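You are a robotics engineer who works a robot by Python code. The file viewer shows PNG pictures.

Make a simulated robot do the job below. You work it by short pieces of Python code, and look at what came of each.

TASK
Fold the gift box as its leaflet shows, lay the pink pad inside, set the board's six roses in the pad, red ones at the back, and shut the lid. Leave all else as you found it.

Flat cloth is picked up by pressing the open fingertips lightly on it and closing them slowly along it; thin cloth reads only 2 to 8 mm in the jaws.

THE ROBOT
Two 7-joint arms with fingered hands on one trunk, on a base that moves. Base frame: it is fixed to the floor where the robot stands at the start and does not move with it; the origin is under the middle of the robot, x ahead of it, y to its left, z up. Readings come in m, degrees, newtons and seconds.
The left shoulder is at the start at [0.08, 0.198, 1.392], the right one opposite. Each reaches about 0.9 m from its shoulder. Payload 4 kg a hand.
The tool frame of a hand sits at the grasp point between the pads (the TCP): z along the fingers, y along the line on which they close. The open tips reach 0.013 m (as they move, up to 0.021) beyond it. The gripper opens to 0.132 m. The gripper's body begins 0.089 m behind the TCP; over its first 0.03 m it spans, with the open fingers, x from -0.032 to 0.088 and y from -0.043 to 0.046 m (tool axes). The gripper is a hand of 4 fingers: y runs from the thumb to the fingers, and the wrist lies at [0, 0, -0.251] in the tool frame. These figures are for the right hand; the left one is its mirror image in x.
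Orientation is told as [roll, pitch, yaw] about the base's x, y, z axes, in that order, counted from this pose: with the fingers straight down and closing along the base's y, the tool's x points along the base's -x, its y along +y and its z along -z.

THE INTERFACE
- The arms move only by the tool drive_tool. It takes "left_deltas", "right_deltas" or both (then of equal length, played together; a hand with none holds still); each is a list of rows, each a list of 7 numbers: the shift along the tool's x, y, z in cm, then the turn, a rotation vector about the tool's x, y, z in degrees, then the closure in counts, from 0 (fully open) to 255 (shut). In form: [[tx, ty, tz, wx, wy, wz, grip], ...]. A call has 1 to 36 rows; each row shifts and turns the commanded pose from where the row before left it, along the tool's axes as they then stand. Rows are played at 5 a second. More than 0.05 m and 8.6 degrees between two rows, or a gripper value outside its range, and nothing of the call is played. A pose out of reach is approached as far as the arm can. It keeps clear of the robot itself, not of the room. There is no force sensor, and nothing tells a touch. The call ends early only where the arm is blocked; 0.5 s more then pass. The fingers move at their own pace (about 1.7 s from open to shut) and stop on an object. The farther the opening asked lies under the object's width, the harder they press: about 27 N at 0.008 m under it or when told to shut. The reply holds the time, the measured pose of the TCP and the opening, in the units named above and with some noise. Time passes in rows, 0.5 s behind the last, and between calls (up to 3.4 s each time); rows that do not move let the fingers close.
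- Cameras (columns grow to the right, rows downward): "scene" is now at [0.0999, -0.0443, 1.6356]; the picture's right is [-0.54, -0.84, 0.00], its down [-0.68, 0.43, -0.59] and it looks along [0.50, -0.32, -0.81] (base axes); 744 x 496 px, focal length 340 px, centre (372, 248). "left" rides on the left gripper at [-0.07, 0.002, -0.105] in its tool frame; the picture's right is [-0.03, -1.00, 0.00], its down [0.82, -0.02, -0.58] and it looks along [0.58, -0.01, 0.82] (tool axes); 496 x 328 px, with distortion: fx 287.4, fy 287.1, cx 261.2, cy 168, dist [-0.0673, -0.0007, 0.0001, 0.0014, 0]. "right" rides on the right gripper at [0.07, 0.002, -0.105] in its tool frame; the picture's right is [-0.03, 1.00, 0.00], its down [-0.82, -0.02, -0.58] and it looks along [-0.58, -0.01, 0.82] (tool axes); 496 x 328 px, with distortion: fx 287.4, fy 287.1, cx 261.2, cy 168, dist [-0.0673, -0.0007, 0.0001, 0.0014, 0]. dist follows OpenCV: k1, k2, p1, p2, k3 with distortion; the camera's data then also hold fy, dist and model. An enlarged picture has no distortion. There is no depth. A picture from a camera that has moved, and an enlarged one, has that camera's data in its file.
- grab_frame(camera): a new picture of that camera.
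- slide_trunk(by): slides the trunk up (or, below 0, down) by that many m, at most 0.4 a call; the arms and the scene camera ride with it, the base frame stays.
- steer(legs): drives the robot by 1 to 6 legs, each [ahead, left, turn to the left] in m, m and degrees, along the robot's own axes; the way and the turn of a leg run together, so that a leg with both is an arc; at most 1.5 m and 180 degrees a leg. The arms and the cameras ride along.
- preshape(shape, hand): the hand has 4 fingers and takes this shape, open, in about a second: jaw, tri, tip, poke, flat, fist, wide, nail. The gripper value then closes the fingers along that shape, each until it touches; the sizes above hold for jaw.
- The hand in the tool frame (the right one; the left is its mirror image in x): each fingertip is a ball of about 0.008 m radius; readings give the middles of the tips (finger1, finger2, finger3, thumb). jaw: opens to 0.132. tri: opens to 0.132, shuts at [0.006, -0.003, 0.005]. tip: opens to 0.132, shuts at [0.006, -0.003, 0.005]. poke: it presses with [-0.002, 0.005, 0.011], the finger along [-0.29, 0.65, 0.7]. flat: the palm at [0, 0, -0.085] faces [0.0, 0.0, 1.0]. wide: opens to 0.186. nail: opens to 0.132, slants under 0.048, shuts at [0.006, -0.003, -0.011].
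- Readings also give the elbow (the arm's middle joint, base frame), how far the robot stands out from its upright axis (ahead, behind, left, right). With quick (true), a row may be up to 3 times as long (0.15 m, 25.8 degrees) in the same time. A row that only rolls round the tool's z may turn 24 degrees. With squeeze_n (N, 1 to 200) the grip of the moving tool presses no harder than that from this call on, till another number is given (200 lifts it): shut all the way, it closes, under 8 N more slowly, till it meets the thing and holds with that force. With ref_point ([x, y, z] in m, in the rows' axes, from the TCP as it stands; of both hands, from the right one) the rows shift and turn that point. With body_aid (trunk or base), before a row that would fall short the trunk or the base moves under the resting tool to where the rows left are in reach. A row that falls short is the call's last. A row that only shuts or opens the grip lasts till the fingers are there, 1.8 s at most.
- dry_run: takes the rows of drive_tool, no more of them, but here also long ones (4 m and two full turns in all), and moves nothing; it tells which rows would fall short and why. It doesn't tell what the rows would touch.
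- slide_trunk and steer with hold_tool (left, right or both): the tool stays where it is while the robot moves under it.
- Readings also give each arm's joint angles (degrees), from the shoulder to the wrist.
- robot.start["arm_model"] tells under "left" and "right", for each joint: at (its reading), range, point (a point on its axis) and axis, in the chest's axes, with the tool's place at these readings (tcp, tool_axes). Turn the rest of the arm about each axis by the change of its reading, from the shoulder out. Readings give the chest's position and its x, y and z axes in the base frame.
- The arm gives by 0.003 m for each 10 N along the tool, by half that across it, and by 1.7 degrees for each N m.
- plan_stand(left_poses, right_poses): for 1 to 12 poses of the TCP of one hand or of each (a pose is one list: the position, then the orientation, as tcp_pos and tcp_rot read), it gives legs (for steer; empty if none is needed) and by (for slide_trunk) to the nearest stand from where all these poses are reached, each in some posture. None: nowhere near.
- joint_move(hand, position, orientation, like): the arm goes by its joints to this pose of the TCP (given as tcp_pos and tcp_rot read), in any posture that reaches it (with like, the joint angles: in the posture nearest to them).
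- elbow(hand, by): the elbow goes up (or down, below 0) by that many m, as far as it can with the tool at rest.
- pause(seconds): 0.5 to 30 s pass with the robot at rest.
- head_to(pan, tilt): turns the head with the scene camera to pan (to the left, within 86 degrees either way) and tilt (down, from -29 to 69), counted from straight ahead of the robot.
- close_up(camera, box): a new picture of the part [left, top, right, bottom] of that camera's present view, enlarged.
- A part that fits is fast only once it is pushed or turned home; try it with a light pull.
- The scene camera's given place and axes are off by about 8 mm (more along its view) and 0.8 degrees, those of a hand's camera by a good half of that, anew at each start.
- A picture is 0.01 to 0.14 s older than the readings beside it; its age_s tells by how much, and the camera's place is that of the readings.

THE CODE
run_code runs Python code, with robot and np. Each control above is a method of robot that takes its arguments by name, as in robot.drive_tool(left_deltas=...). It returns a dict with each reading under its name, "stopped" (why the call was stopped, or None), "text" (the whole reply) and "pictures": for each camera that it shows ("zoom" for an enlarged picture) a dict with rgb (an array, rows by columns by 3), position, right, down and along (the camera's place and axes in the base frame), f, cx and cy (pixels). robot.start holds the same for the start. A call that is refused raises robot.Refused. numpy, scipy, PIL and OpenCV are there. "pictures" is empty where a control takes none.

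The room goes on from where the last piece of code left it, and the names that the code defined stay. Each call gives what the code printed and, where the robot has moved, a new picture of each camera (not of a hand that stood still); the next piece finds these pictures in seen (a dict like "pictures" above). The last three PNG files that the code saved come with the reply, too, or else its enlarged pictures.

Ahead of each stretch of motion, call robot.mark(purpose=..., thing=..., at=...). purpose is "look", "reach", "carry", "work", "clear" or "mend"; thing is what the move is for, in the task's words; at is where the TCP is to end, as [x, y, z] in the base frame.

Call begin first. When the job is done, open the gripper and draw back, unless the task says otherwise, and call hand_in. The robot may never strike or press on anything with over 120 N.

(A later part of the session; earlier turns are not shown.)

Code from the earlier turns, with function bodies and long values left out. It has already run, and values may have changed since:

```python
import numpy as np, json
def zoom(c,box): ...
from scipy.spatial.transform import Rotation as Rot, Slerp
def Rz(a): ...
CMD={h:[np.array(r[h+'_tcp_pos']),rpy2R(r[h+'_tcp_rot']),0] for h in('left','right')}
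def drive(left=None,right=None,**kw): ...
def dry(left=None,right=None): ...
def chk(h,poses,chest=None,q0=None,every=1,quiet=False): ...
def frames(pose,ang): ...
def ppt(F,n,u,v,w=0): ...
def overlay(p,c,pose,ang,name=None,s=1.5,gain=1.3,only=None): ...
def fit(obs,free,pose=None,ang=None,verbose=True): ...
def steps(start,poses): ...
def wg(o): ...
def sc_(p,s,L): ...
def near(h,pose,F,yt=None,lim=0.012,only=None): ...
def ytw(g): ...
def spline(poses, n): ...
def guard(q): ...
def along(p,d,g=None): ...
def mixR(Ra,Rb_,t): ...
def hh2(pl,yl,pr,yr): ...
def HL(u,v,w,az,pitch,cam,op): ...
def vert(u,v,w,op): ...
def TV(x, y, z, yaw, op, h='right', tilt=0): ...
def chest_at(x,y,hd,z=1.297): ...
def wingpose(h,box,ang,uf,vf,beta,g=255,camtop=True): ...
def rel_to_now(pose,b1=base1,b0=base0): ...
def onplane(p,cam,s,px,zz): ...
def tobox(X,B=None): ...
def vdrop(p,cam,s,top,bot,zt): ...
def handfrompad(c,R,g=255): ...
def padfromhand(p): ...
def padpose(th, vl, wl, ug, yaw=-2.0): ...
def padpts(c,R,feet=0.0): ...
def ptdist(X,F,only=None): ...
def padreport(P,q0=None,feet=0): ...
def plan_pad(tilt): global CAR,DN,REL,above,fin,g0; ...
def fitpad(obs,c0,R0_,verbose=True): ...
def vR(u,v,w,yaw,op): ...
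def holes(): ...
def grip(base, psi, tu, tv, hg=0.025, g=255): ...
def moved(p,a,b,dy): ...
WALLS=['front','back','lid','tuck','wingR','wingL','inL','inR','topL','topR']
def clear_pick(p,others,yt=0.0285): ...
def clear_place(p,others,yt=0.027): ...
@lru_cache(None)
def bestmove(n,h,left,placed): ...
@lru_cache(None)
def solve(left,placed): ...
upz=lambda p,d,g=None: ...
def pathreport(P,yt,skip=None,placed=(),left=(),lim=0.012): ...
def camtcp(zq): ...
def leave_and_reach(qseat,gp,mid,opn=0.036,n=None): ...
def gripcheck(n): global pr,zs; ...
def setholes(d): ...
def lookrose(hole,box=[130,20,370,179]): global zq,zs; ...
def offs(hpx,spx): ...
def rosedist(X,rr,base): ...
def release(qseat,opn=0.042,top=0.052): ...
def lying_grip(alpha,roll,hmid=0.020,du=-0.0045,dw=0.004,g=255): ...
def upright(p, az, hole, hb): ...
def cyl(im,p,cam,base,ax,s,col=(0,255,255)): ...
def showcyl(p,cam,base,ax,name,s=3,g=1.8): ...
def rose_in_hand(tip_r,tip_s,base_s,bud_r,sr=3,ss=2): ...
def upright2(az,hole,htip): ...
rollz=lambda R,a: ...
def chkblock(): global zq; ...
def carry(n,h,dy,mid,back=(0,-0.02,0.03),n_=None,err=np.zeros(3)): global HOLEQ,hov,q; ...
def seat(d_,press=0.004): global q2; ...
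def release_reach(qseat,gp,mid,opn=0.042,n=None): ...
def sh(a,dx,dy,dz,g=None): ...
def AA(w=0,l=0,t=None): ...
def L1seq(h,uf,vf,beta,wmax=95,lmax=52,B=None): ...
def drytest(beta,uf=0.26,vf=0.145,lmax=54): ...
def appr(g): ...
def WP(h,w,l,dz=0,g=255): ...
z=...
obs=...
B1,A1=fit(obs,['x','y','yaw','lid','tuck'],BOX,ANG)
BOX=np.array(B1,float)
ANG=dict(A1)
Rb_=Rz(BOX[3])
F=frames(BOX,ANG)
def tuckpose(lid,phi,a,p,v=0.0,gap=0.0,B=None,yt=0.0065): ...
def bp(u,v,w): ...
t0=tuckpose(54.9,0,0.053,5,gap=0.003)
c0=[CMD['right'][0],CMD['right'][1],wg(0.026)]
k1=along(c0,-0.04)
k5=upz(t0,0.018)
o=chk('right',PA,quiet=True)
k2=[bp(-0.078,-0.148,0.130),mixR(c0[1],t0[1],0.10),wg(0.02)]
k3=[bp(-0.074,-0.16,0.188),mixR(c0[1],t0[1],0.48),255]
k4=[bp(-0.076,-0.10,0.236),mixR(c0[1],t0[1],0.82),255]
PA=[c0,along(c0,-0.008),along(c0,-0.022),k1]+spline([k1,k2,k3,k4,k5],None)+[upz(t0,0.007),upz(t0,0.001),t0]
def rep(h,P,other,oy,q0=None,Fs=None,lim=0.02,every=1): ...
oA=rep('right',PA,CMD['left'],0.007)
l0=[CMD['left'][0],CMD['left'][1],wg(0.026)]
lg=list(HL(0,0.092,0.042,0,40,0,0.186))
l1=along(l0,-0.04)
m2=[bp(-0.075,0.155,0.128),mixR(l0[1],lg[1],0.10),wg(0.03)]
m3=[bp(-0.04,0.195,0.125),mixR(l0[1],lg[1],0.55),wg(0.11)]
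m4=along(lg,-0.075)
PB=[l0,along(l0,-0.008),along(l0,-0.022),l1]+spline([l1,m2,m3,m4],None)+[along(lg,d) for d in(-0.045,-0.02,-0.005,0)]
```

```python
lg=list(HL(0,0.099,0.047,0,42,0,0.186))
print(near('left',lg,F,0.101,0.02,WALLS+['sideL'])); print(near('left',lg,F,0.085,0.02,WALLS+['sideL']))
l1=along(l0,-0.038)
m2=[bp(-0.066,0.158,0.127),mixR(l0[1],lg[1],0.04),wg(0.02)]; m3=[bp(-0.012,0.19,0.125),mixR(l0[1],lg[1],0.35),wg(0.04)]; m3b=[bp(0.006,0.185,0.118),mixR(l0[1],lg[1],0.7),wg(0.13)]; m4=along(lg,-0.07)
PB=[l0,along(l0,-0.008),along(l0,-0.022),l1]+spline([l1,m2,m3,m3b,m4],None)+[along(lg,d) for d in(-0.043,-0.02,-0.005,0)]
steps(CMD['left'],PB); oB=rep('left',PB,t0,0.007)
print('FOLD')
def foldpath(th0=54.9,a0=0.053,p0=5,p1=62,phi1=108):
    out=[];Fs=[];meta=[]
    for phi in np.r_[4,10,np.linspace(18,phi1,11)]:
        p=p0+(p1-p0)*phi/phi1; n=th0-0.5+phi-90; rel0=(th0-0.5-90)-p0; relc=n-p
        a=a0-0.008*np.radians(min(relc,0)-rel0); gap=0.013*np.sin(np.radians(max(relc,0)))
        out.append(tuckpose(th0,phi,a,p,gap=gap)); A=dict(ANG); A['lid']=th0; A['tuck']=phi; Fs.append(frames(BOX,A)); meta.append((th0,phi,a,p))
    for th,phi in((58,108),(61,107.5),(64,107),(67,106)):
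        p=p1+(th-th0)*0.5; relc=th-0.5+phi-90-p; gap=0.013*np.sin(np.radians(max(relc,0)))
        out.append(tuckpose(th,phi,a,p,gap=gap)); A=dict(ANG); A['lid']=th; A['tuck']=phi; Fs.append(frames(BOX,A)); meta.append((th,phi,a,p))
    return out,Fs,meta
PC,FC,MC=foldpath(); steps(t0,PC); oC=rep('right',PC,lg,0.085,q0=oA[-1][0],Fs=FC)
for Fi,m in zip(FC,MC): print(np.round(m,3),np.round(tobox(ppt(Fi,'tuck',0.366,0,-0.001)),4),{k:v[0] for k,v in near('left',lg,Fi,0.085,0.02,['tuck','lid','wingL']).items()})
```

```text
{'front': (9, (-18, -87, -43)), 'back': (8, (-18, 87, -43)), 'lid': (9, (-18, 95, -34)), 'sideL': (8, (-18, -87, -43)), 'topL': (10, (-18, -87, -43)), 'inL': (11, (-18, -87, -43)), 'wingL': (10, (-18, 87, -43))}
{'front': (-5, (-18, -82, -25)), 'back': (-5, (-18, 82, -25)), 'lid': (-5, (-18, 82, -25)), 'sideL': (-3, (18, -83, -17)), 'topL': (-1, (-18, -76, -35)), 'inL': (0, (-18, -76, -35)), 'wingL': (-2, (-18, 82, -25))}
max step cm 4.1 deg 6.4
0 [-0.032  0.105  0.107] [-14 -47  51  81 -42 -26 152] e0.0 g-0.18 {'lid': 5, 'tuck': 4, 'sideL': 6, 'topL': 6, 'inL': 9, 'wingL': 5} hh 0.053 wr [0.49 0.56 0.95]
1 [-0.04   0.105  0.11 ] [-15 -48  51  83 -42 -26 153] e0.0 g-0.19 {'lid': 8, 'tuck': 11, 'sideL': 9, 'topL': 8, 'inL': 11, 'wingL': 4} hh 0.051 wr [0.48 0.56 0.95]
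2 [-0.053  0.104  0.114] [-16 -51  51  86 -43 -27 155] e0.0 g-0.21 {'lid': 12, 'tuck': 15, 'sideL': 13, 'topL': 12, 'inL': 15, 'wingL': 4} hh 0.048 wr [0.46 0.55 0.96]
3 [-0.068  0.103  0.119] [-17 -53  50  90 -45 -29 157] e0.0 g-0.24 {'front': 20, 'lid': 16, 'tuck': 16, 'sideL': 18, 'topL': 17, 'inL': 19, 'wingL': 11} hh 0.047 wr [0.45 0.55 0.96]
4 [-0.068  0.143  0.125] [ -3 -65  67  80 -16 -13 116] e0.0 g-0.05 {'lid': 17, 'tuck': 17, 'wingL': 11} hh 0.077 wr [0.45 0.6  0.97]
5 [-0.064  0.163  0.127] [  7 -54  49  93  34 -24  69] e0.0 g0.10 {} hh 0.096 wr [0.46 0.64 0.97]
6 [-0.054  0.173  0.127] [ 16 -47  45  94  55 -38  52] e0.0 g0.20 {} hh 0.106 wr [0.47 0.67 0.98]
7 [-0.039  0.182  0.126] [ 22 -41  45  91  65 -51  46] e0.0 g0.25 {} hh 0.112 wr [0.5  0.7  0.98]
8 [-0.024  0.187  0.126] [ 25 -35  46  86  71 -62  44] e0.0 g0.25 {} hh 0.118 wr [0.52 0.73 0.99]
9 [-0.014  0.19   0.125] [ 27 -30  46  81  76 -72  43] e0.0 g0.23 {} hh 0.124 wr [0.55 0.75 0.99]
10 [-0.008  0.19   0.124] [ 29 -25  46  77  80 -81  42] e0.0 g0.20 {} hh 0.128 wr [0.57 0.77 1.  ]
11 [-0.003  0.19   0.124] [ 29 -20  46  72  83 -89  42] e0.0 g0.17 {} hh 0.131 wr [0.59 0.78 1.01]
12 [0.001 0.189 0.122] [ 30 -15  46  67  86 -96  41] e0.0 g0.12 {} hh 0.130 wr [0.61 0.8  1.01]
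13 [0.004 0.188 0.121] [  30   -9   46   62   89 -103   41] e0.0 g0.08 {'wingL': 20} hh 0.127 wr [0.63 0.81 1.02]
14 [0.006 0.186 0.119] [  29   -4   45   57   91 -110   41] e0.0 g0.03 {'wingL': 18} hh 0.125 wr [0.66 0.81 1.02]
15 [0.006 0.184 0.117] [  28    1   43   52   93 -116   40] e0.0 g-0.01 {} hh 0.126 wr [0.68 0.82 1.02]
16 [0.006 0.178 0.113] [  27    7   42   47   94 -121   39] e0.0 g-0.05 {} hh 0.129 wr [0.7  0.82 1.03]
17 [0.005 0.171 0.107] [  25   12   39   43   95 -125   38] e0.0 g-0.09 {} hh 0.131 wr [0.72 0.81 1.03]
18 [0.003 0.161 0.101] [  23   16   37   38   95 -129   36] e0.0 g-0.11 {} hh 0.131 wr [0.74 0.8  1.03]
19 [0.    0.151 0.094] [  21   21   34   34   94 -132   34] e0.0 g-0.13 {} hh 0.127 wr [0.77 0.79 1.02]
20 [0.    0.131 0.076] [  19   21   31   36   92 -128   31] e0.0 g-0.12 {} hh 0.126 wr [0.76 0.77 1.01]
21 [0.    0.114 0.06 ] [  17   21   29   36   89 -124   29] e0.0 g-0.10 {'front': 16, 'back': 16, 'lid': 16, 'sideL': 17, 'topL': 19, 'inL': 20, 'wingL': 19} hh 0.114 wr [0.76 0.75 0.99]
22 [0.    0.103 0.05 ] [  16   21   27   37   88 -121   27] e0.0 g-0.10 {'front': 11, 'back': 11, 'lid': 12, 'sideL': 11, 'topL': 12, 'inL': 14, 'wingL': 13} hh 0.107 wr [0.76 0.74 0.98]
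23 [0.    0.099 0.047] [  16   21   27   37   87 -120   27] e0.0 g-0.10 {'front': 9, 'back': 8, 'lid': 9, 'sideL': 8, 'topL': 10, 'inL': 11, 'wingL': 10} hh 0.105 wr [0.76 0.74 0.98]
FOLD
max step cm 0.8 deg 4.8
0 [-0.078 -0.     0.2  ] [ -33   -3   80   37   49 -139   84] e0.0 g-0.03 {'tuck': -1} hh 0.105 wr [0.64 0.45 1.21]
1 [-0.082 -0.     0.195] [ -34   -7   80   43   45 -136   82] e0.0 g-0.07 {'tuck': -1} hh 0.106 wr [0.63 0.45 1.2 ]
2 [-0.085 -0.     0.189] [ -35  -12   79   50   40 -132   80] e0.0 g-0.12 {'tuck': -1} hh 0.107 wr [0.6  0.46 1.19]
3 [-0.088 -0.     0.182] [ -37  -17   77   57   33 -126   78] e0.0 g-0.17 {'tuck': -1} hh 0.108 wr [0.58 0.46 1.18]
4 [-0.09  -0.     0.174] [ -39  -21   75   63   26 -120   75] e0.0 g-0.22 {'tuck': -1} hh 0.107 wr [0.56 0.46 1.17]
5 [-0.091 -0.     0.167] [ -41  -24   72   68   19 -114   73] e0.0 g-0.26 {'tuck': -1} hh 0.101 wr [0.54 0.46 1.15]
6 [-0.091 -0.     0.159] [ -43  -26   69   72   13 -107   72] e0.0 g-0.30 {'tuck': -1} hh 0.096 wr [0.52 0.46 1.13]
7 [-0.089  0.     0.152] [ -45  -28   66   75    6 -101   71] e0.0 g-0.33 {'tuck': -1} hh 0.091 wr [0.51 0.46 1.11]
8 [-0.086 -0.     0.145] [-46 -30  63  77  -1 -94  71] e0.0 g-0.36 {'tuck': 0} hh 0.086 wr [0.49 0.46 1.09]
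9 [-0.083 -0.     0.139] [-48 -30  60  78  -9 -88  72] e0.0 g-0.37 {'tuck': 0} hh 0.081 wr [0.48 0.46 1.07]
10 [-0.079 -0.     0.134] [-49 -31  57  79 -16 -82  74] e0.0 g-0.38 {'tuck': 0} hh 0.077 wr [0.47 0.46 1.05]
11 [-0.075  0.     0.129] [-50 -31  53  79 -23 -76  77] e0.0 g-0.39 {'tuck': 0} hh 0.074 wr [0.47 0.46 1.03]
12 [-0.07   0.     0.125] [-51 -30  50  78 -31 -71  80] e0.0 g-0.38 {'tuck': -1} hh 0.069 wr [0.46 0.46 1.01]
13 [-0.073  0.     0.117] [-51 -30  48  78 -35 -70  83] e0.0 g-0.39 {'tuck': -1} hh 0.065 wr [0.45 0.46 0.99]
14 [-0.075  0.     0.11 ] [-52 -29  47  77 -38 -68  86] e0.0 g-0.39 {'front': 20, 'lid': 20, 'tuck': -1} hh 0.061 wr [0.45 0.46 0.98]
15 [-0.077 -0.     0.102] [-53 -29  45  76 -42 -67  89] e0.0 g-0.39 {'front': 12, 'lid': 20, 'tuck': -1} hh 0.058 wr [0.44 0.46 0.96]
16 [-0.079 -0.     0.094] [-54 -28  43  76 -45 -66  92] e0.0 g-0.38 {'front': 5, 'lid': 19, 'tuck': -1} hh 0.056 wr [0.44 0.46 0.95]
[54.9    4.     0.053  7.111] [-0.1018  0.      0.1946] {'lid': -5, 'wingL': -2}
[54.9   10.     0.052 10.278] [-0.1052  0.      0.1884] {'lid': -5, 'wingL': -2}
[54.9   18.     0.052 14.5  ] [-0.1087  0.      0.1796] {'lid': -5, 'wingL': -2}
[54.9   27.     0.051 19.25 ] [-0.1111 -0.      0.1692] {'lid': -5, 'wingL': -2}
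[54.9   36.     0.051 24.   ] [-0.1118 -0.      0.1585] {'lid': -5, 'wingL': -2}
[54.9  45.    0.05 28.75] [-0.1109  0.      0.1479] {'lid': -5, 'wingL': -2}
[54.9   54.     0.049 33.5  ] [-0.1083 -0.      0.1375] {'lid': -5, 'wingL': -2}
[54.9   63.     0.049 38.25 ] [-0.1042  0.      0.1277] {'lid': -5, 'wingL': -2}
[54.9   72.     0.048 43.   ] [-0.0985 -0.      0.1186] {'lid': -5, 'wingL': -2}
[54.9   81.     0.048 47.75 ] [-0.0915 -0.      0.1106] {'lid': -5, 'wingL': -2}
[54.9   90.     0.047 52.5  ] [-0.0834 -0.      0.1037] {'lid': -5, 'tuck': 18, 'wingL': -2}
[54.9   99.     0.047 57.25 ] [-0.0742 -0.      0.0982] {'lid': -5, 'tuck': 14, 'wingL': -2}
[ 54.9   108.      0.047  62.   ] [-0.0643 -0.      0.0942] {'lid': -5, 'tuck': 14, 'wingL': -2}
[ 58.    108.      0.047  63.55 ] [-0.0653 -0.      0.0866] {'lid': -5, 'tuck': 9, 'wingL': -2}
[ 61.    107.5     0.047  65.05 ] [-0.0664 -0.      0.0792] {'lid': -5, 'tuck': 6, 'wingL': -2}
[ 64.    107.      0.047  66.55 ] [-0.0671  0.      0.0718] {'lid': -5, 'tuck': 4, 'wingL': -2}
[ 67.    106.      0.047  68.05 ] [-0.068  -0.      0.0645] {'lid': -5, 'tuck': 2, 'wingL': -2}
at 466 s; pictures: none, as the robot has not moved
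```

```python
lg=list(HL(0,0.103,0.043,0,41,0,0.186))
Rpit=lambda a,deg: Rot.from_rotvec(Rb_@np.array([0,1,0])*np.radians(deg)).as_matrix()@a
m2=[bp(-0.066,0.160,0.127),Rpit(l0[1],3),wg(0.02)]; m3=[bp(-0.005,0.185,0.124),mixR(Rpit(l0[1],12),lg[1],0.18),wg(0.03)]; m3b=[bp(0.018,0.187,0.118),mixR(Rpit(l0[1],12),lg[1],0.6),wg(0.10)]; m4=along(lg,-0.07)
PB=[l0,along(l0,-0.008),along(l0,-0.022),l1]+spline([l1,m2,m3,m3b,m4],None)+[along(lg,d) for d in(-0.043,-0.02,-0.005,0)]
steps(CMD['left'],PB); oB=rep('left',PB,t0,0.007)
d=dry([CMD['left']]*len(PA[1::2])+PB[1::3]+[lg]*len(PC[::2]),PA[1::2]+[t0]*len(PB[1::3])+PC[::2])
```

```text
max step cm 4.3 deg 6.8
0 [-0.032  0.105  0.107] [-14 -47  51  81 -42 -26 152] e0.0 g-0.18 {'lid': 5, 'tuck': 4, 'sideL': 6, 'topL': 6, 'inL': 9, 'wingL': 5} hh 0.053 wr [0.49 0.56 0.95]
1 [-0.04   0.105  0.11 ] [-15 -48  51  83 -42 -26 153] e0.0 g-0.19 {'lid': 8, 'tuck': 11, 'sideL': 9, 'topL': 8, 'inL': 11, 'wingL': 4} hh 0.051 wr [0.48 0.56 0.95]
2 [-0.053  0.104  0.114] [-16 -51  51  86 -43 -27 155] e0.0 g-0.21 {'lid': 12, 'tuck': 15, 'sideL': 13, 'topL': 12, 'inL': 15, 'wingL': 4} hh 0.048 wr [0.46 0.55 0.96]
3 [-0.068  0.103  0.119] [-17 -53  50  90 -45 -29 157] e0.0 g-0.24 {'front': 20, 'lid': 16, 'tuck': 16, 'sideL': 18, 'topL': 17, 'inL': 19, 'wingL': 11} hh 0.047 wr [0.45 0.55 0.96]
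4 [-0.068  0.146  0.126] [ -5 -63  64  83 -23 -19 128] e0.0 g-0.08 {'lid': 18, 'tuck': 17, 'wingL': 13} hh 0.077 wr [0.45 0.6  0.98]
5 [-0.062  0.166  0.127] [  4 -60  61  86  14 -24  91] e0.0 g0.06 {} hh 0.094 wr [0.47 0.63 0.99]
6 [-0.038  0.177  0.126] [ 11 -52  60  85  36 -38  72] e0.0 g0.16 {} hh 0.097 wr [0.5  0.66 1.  ]
7 [-0.012  0.184  0.125] [ 15 -44  61  79  46 -51  67] e0.0 g0.19 {} hh 0.104 wr [0.53 0.68 1.01]
8 [-0.002  0.185  0.124] [ 19 -39  61  75  54 -60  62] e0.0 g0.20 {} hh 0.111 wr [0.56 0.7  1.02]
9 [0.005 0.186 0.123] [ 21 -34  61  71  62 -68  56] e0.0 g0.20 {} hh 0.117 wr [0.57 0.72 1.02]
10 [0.01  0.186 0.122] [ 24 -29  60  67  68 -77  51] e0.0 g0.19 {} hh 0.123 wr [0.59 0.74 1.02]
11 [0.014 0.187 0.121] [ 25 -23  59  62  74 -84  48] e0.0 g0.17 {} hh 0.129 wr [0.61 0.76 1.02]
12 [0.017 0.187 0.12 ] [ 26 -17  58  57  78 -92  45] e0.0 g0.13 {} hh 0.131 wr [0.63 0.78 1.03]
13 [0.018 0.187 0.119] [ 27 -11  56  52  82 -99  43] e0.0 g0.09 {'wingL': 20} hh 0.131 wr [0.65 0.79 1.03]
14 [0.018 0.186 0.117] [  27   -5   54   47   86 -105   41] e0.0 g0.04 {'wingL': 20} hh 0.131 wr [0.67 0.81 1.03]
15 [0.017 0.184 0.113] [  27    0   52   42   88 -111   39] e0.0 g-0.00 {'wingL': 19} hh 0.129 wr [0.69 0.81 1.03]
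16 [0.014 0.179 0.108] [  26    6   49   37   90 -117   36] e0.0 g-0.05 {'wingL': 20} hh 0.129 wr [0.71 0.81 1.03]
17 [0.011 0.172 0.103] [  25   11   46   33   92 -121   34] e0.0 g-0.08 {} hh 0.133 wr [0.73 0.81 1.02]
18 [0.006 0.164 0.096] [  24   17   42   29   92 -125   31] e0.0 g-0.12 {} hh 0.138 wr [0.75 0.81 1.02]
19 [0.    0.156 0.089] [  22   22   38   25   92 -129   28] e0.0 g-0.14 {} hh 0.135 wr [0.77 0.8  1.02]
20 [0.    0.135 0.071] [  20   21   36   27   90 -124   26] e0.0 g-0.12 {} hh 0.133 wr [0.76 0.77 1.  ]
21 [-0.     0.118  0.056] [  18   21   34   28   88 -121   24] e0.0 g-0.11 {'front': 15, 'back': 15, 'lid': 16, 'sideL': 14, 'topL': 18, 'inL': 19, 'wingL': 19} hh 0.121 wr [0.76 0.76 0.98]
22 [0.    0.107 0.046] [  17   21   32   28   87 -118   22] e0.0 g-0.10 {'front': 9, 'back': 9, 'lid': 11, 'sideL': 8, 'topL': 10, 'inL': 13, 'wingL': 13} hh 0.114 wr [0.76 0.75 0.97]
23 [-0.     0.103  0.043] [  16   21   31   28   86 -117   22] e0.0 g-0.10 {'front': 6, 'back': 5, 'lid': 9, 'sideL': 5, 'topL': 7, 'inL': 9, 'wingL': 10} hh 0.112 wr [0.76 0.74 0.97]
left hand would fall short: row 15 (row 15: the arm would meet the robot's body; short by 0.042 m and 10.0 degrees; another posture of the arm reaches the last pose; with body_aid the robot looks for a place from which the rows are in reach)
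left fingertips at the last pose, as now bent (base frame): [[0.762, 0.539, 0.816], [0.762, 0.562, 0.788], [0.75, 0.563, 0.789], [0.75, 0.539, 0.815]]
right fingertips at the last pose, as now bent (base frame): [[0.679, 0.472, 0.858], [0.678, 0.436, 0.86], [0.674, 0.436, 0.848], [0.676, 0.472, 0.847]]
at 466 s; pictures: scene
```

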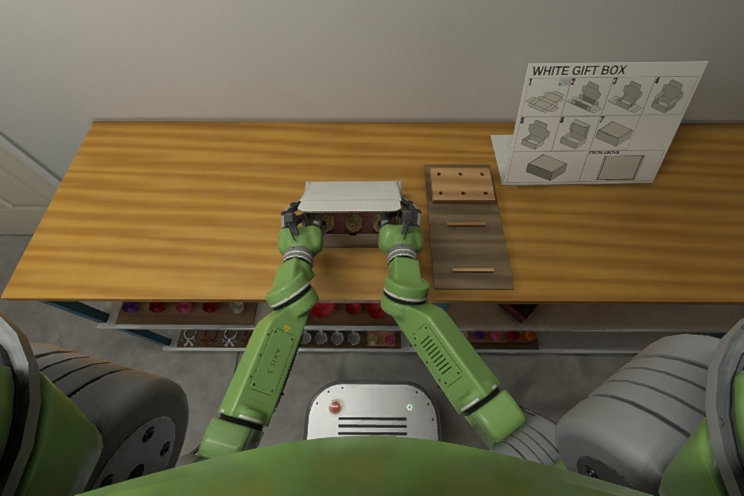

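```python
def leftpath(p2,p3,u3,v2=0.158,v3=0.178,y3=0.0,p3b=50,y3b=45,w3=0.125):
    def ori(pit,yaw): return Rot.from_rotvec([0,0,-np.radians(yaw)]).as_matrix()@Rpit(l0[1],pit-18.5)
    m2=[bp(-0.064,v2,0.127),ori(p2,-1),wg(0.02)]; m3=[bp(u3,v3,w3),ori(p3,y3),wg(0.025)]
    m3b=[bp(0.008,0.182,0.115),HL(0,0,0,90-y3b,p3b,0,0)[1],wg(0.085)]; m4=along(lg,-0.066)
    return [l0,along(l0,-0.008),along(l0,-0.022),l1]+spline([l1,m2,m3,m3b,m4],None)+[along(lg,d) for d in(-0.042,-0.02,-0.005,0)]
for args in [(28,45,-0.012),(30,52,-0.012),(26,40,0.0)]:
    PB=leftpath(*args); o=chk('left',PB,quiet=True); print(args,len(PB),'g',np.round([guard(x[0]) for x in o],2)); d=dry(PB,None)
```

```text
(28, 45, -0.012) 27 g [-0.18 -0.19 -0.21 -0.24 -0.09 -0.01  0.03  0.04  0.08  0.11  0.14  0.15  0.15  0.15  0.13  0.11  0.09  0.06  0.02 -0.02 -0.06 -0.1  -0.13 -0.12 -0.11 -0.1  -0.1 ]
every row is in reach
left fingertips at the last pose, as now bent (base frame): [[0.762, 0.539, 0.816], [0.762, 0.562, 0.788], [0.75, 0.563, 0.789], [0.75, 0.539, 0.815]]
(30, 52, -0.012) 27 g [-0.18 -0.19 -0.21 -0.24 -0.09 -0.01  0.02  0.04  0.04  0.08  0.11  0.13  0.14  0.14  0.13  0.12  0.09  0.06  0.03 -0.01 -0.05 -0.1  -0.13 -0.12 -0.11 -0.1  -0.1 ]
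every row is in reach
left fingertips at the last pose, as now bent (base frame): [[0.762, 0.539, 0.816], [0.762, 0.562, 0.788], [0.75, 0.563, 0.789], [0.75, 0.539, 0.815]]
(26, 40, 0.0) 26 g [-0.18 -0.19 -0.21 -0.24 -0.09  0.    0.04  0.06  0.1   0.13  0.15  0.16  0.16  0.14  0.12  0.09  0.06  0.03 -0.01 -0.05 -0.09 -0.13 -0.12 -0.11 -0.1  -0.1 ]
every row is in reach
left fingertips at the last pose, as now bent (base frame): [[0.762, 0.539, 0.816], [0.762, 0.562, 0.788], [0.75, 0.563, 0.789], [0.75, 0.539, 0.815]]
at 466 s; pictures: scene
```

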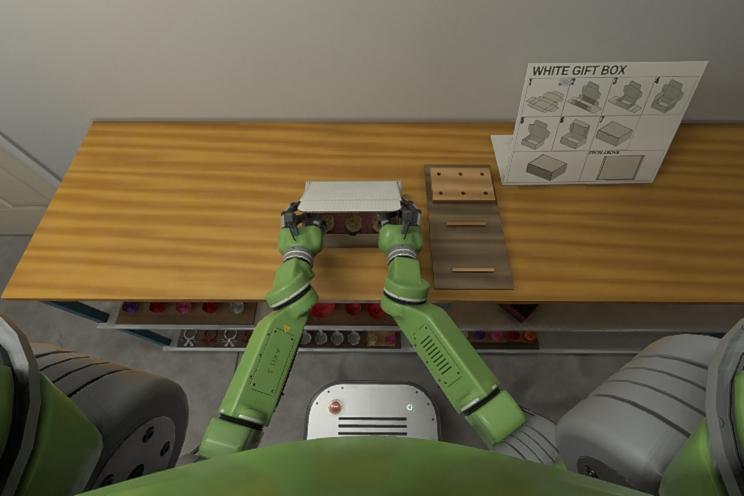

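```python
d=dry(None,PA)
if 'every row' in d['text']:
    robot.mark(purpose='reach',thing='tuck flap of the lid',at=[float(x) for x in t0[0]])
    r=drive(None,PA,squeeze_n=15)
    print(r['right_fingertips'])
    z=zoom('scene',[270,150,440,270]); overlay(z,'scene',BOX,ANG,'a.png',2,gain=1.0)
    pl0=robot.grab_frame(camera='left')['pictures']['left']; pr0=robot.grab_frame(camera='right')['pictures']['right']
    overlay(pr0,'right',BOX,ANG,'c.png',3,gain=1.0)
```

```text
every row is in reach
right fingertips at the last pose, as now bent (base frame): [[0.684, 0.472, 0.961], [0.684, 0.436, 0.962], [0.672, 0.436, 0.961], [0.673, 0.472, 0.959]]
t 472.6 stopped: None base [0.1807, 0.4273, -2.9] chest z 1.2848
  left [0.7225 0.558  0.869 ] [-11.5, -71.1, 12.1] open 0.0 | err mm [-1.6  1.9 -0.3] deg 0.3 q [-13.8, -49.1, 53.2, 81.3, -41.8, -24.7, 151.5]
  right [0.6772 0.4536 0.9636] [5.1, -0.4, -92.4] open 0.0 | err mm [-1.2  0.6 -3. ] deg 0.5 q [-32.4, -1.6, 85.0, 28.7, 49.4, -138.0, 83.4]
[[0.0182, 0.0043, 0.0044], [-0.0177, 0.0059, 0.0054], [-0.0179, -0.0053, 0.0057], [0.0181, -0.0046, 0.005]]
at 473 s; pictures: scene, right, a.png, c.png
```

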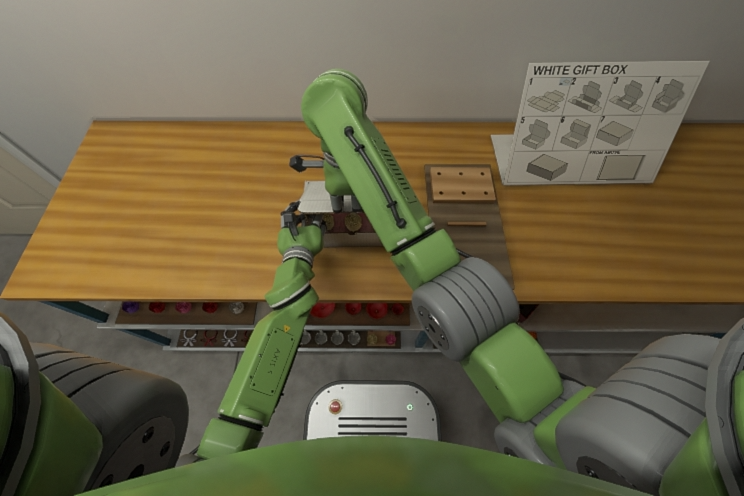

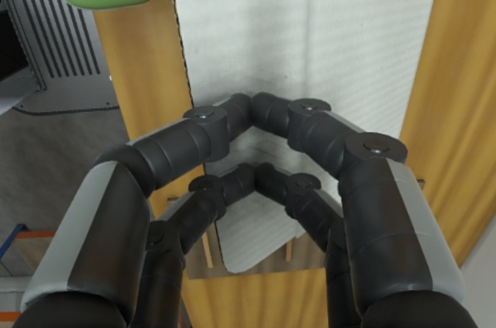

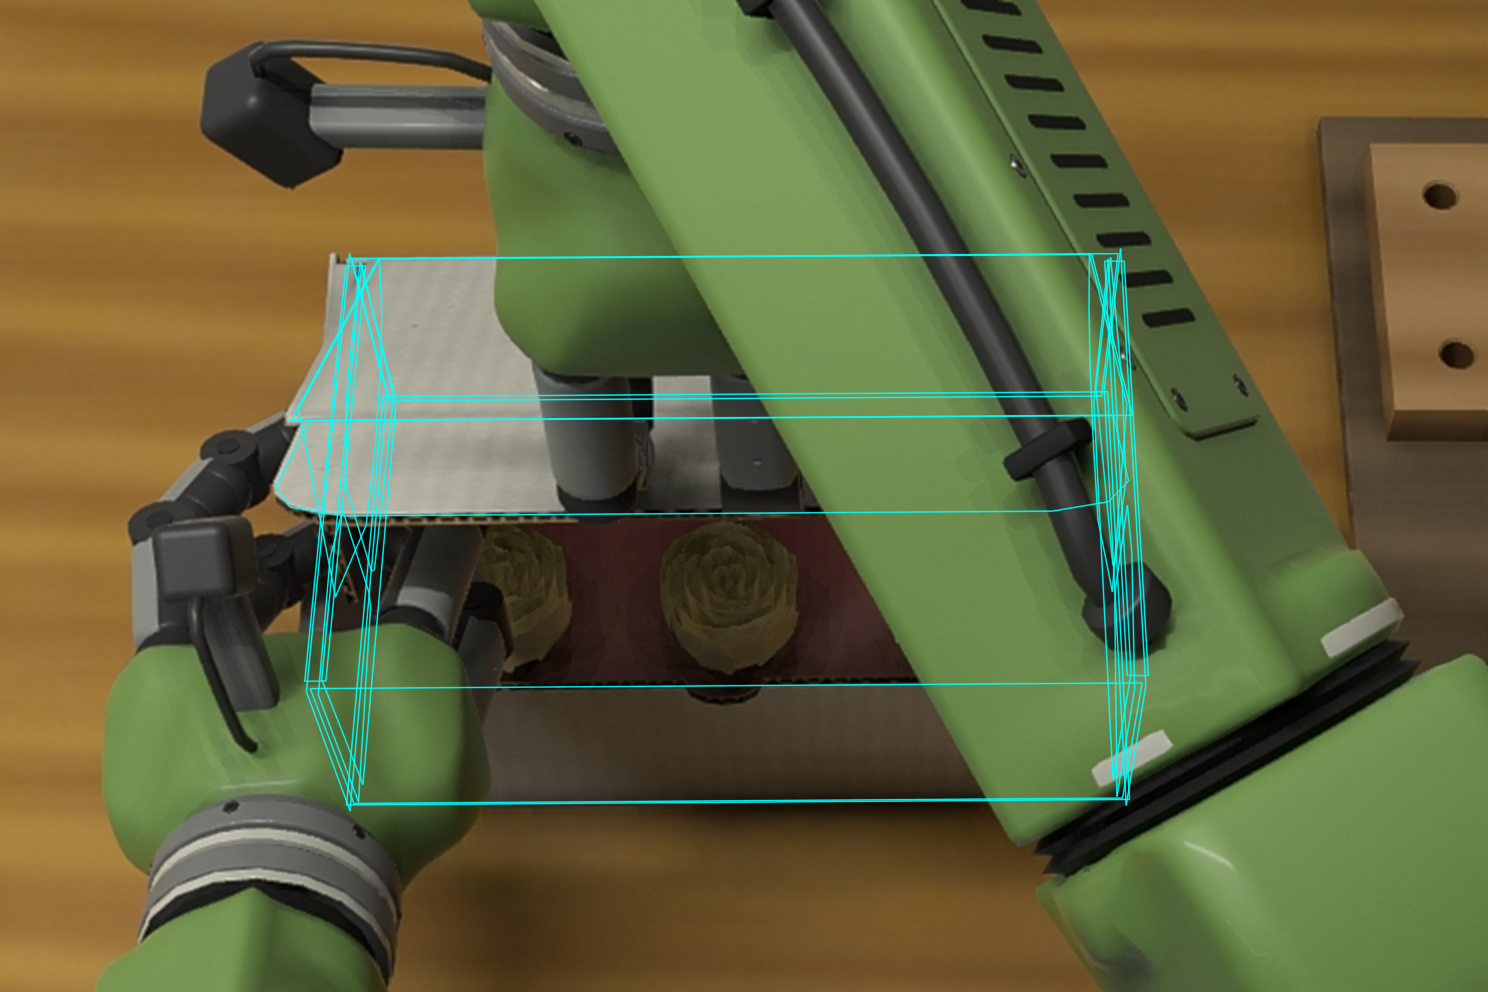

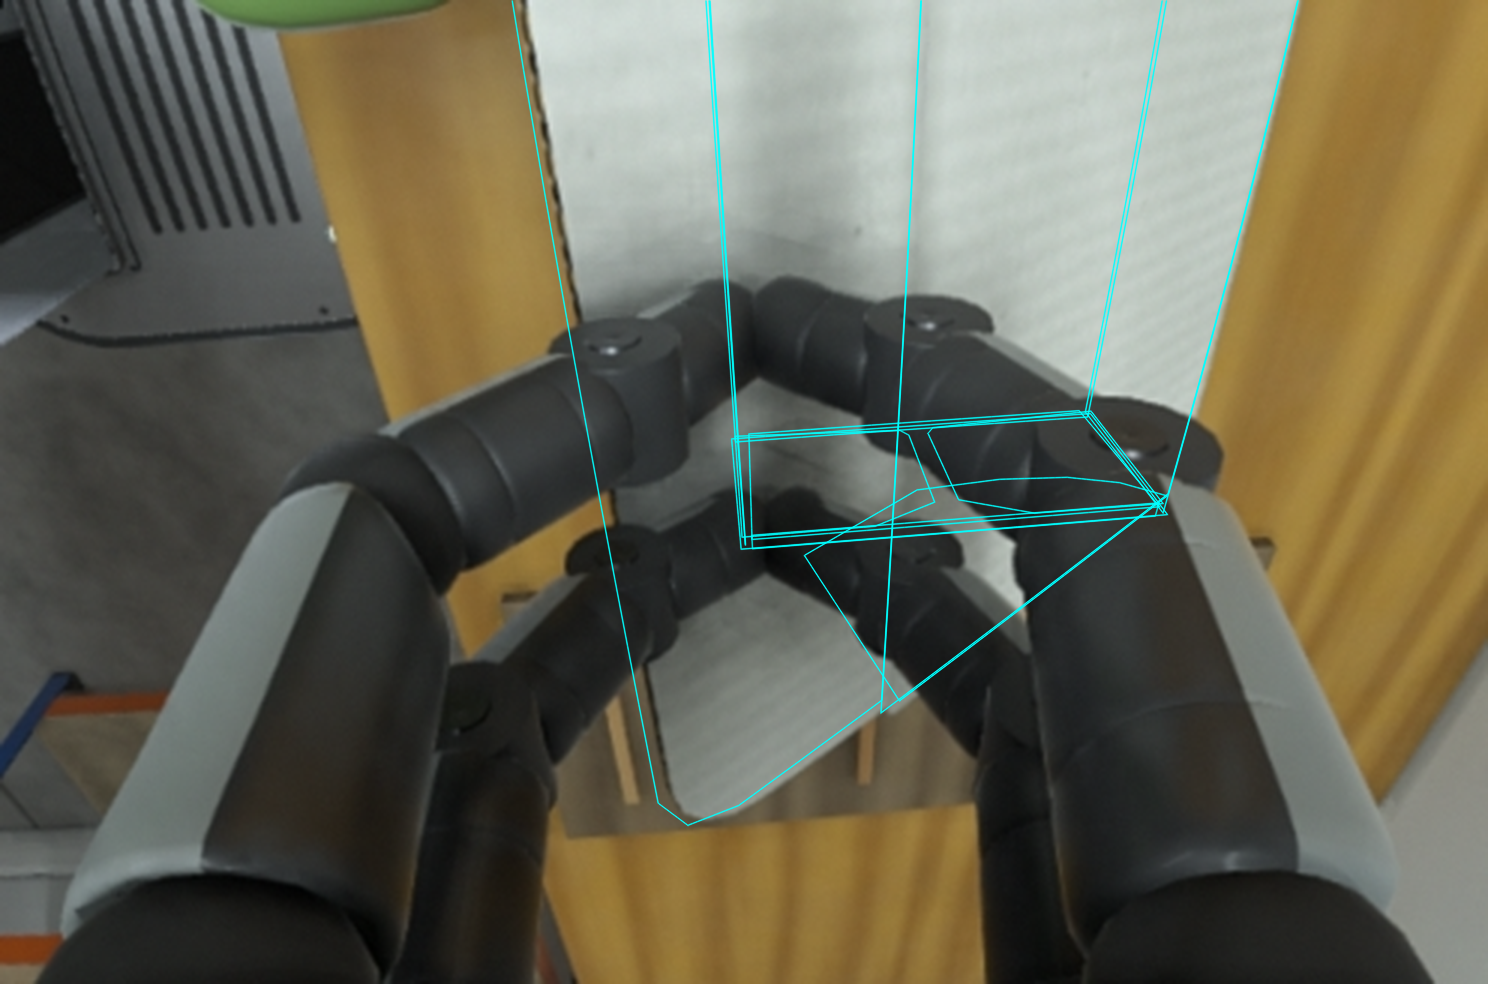

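```python
PB=leftpath(28,45,-0.012); steps(CMD['left'],PB)
oB=rep('left',PB,t0,0.007,every=2)
d=dry(PB,None)
if 'every row' in d['text']:
    robot.mark(purpose='reach',thing='gift box (to steady it)',at=[float(x) for x in lg[0]])
    r=drive(PB[:-4],None)
    z=zoom('scene',[270,150,440,270]); overlay(z,'scene',BOX,ANG,'a.png',2,gain=1.0)
    pl0=robot.grab_frame(camera='left')['pictures']['left']; pr0=robot.grab_frame(camera='right')['pictures']['right']
    overlay(pl0,'left',BOX,ANG,'b.png',3,gain=1.0); overlay(pr0,'right',BOX,ANG,'c.png',3,gain=1.0)
```

```text
max step cm 4.1 deg 6.5
0 [-0.032  0.105  0.107] [-15 -48  53  81 -43 -26 153] e0.0 g-0.19 {'lid': 5, 'tuck': 4, 'sideL': 6, 'topL': 6, 'inL': 9, 'wingL': 5} hh 0.053 wr [0.49 0.56 0.95]
2 [-0.053  0.104  0.114] [-16 -52  52  86 -44 -28 156] e0.0 g-0.22 {'lid': 12, 'tuck': 15, 'sideL': 13, 'topL': 12, 'inL': 15, 'wingL': 4} hh 0.048 wr [0.46 0.55 0.96]
4 [-0.067  0.144  0.126] [ -6 -62  64  86 -15 -28 125] e0.0 g-0.09 {'lid': 16, 'tuck': 14, 'wingL': 10} hh 0.073 wr [0.46 0.59 0.99]
6 [-0.035  0.172  0.126] [  2 -56  75  78  11 -50 109] e0.0 g0.03 {'lid': 16, 'tuck': 14, 'wingL': 18} hh 0.080 wr [0.52 0.62 1.04]
8 [-0.008  0.179  0.124] [  6 -46  79  67  24 -65 101] e0.0 g0.08 {'lid': 19, 'wingL': 16} hh 0.071 wr [0.57 0.64 1.07]
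10 [-0.     0.18   0.122] [ 12 -40  78  63  40 -73  82] e0.0 g0.14 {} hh 0.091 wr [0.59 0.68 1.07]
12 [0.005 0.181 0.12 ] [ 17 -33  76  57  52 -83  69] e0.0 g0.16 {'lid': 20, 'wingL': 19} hh 0.107 wr [0.62 0.71 1.07]
14 [0.008 0.182 0.117] [ 20 -24  74  50  62 -93  59] e0.0 g0.14 {'lid': 17, 'wingL': 15} hh 0.118 wr [0.64 0.74 1.07]
16 [0.008 0.181 0.112] [  22  -14   70   42   72 -103   50] e0.0 g0.09 {'wingL': 12} hh 0.123 wr [0.67 0.77 1.06]
18 [0.007 0.175 0.106] [  24   -4   64   33   80 -112   41] e0.0 g0.02 {'wingL': 9} hh 0.124 wr [0.7  0.79 1.05]
20 [0.005 0.165 0.097] [  23    8   55   25   86 -119   33] e0.0 g-0.05 {} hh 0.129 wr [0.73 0.79 1.03]
22 [-0.     0.153  0.086] [  22   21   44   18   90 -126   25] e0.0 g-0.13 {} hh 0.134 wr [0.77 0.79 1.01]
24 [-0.     0.118  0.056] [  18   19   40   21   86 -119   21] e0.0 g-0.10 {'front': 15, 'back': 15, 'lid': 16, 'sideL': 14, 'topL': 18, 'inL': 19, 'wingL': 19} hh 0.121 wr [0.76 0.76 0.98]
26 [-0.     0.103  0.043] [  16   19   38   22   85 -115   19] e0.0 g-0.09 {'front': 6, 'back': 5, 'lid': 9, 'sideL': 5, 'topL': 7, 'inL': 9, 'wingL': 10} hh 0.112 wr [0.76 0.74 0.97]
every row is in reach
left fingertips at the last pose, as now bent (base frame): [[0.762, 0.539, 0.816], [0.762, 0.562, 0.788], [0.75, 0.563, 0.789], [0.75, 0.539, 0.815]]
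t 476.4 stopped: stopped in row 10 (left hand): the arm was blocked (arm near the robot's body); the commanded pose is now the measured one base [0.1807, 0.4273, -2.9] chest z 1.282
  left [0.7485 0.6311 0.8872] [-1.8, -44.5, -1.1] open 0.0395 | err mm [-9.6 28.2 39. ] deg 89.9 q [6.6, -44.6, 74.6, 72.7, 25.1, -68.7, 102.0]
  right [0.6772 0.4536 0.9635] [5.2, -0.3, -92.2] open 0.0 | err mm [-1.2  0.6 -3.1] deg 0.4 q [-32.4, -1.7, 86.5, 27.1, 49.0, -137.5, 83.1]
time: 476.4
left_tcp_pos: [0.7485, 0.6311, 0.8872]
left_tcp_rot: [-1.8, -44.5, -1.1]
left_opening: 0.0395
left_shape: wide
left_fingertips: [[-0.0175, 0.0277, 0.0053], [0.0183, 0.0259, 0.0051], [0.018, -0.0267, 0.005], [-0.019, -0.0279, 0.0054]]
left_joint angles: [6.6, -44.6, 74.6, 72.7, 25.1, -68.7, 102.0]
left_elbow: [0.2651, 0.619, 1.0389]
right_tcp_pos: [0.6772, 0.4536, 0.9635]
right_tcp_rot: [5.2, -0.3, -92.2]
right_opening: 0.0
right_shape: wide
right_fingertips: [[0.0182, 0.0043, 0.0044], [-0.0177, 0.0059, 0.0054], [-0.0179, -0.0053, 0.0057], [0.0181, -0.0046, 0.005]]
right_joint angles: [-32.4, -1.7, 86.5, 27.1, 49.0, -137.5, 83.1]
right_elbow: [0.3945, 0.3076, 1.1327]
left joints allow a turn about the tool's z of: [280.0, -50.0]
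trunk travel left (down, up): [-0.692, 0.148]
robot x, y, heading: [0.1807, 0.4273, -2.9]
stands out: [0.589, 0.275, 0.295, 0.291]
chest position: [0.1827, 0.4299, 1.282]
chest axes: [[0.9988, -0.0483, -0.0017], [0.0483, 0.9988, -0.0007], [0.0017, 0.0006, 1.0]]
head pan, tilt: [0.0, 61.9]
stopped in row 10 (left hand): the arm was blocked (arm near the robot's body); the commanded pose is now the measured one
at 476 s; pictures: scene, left, a.png, b.png, c.png
```

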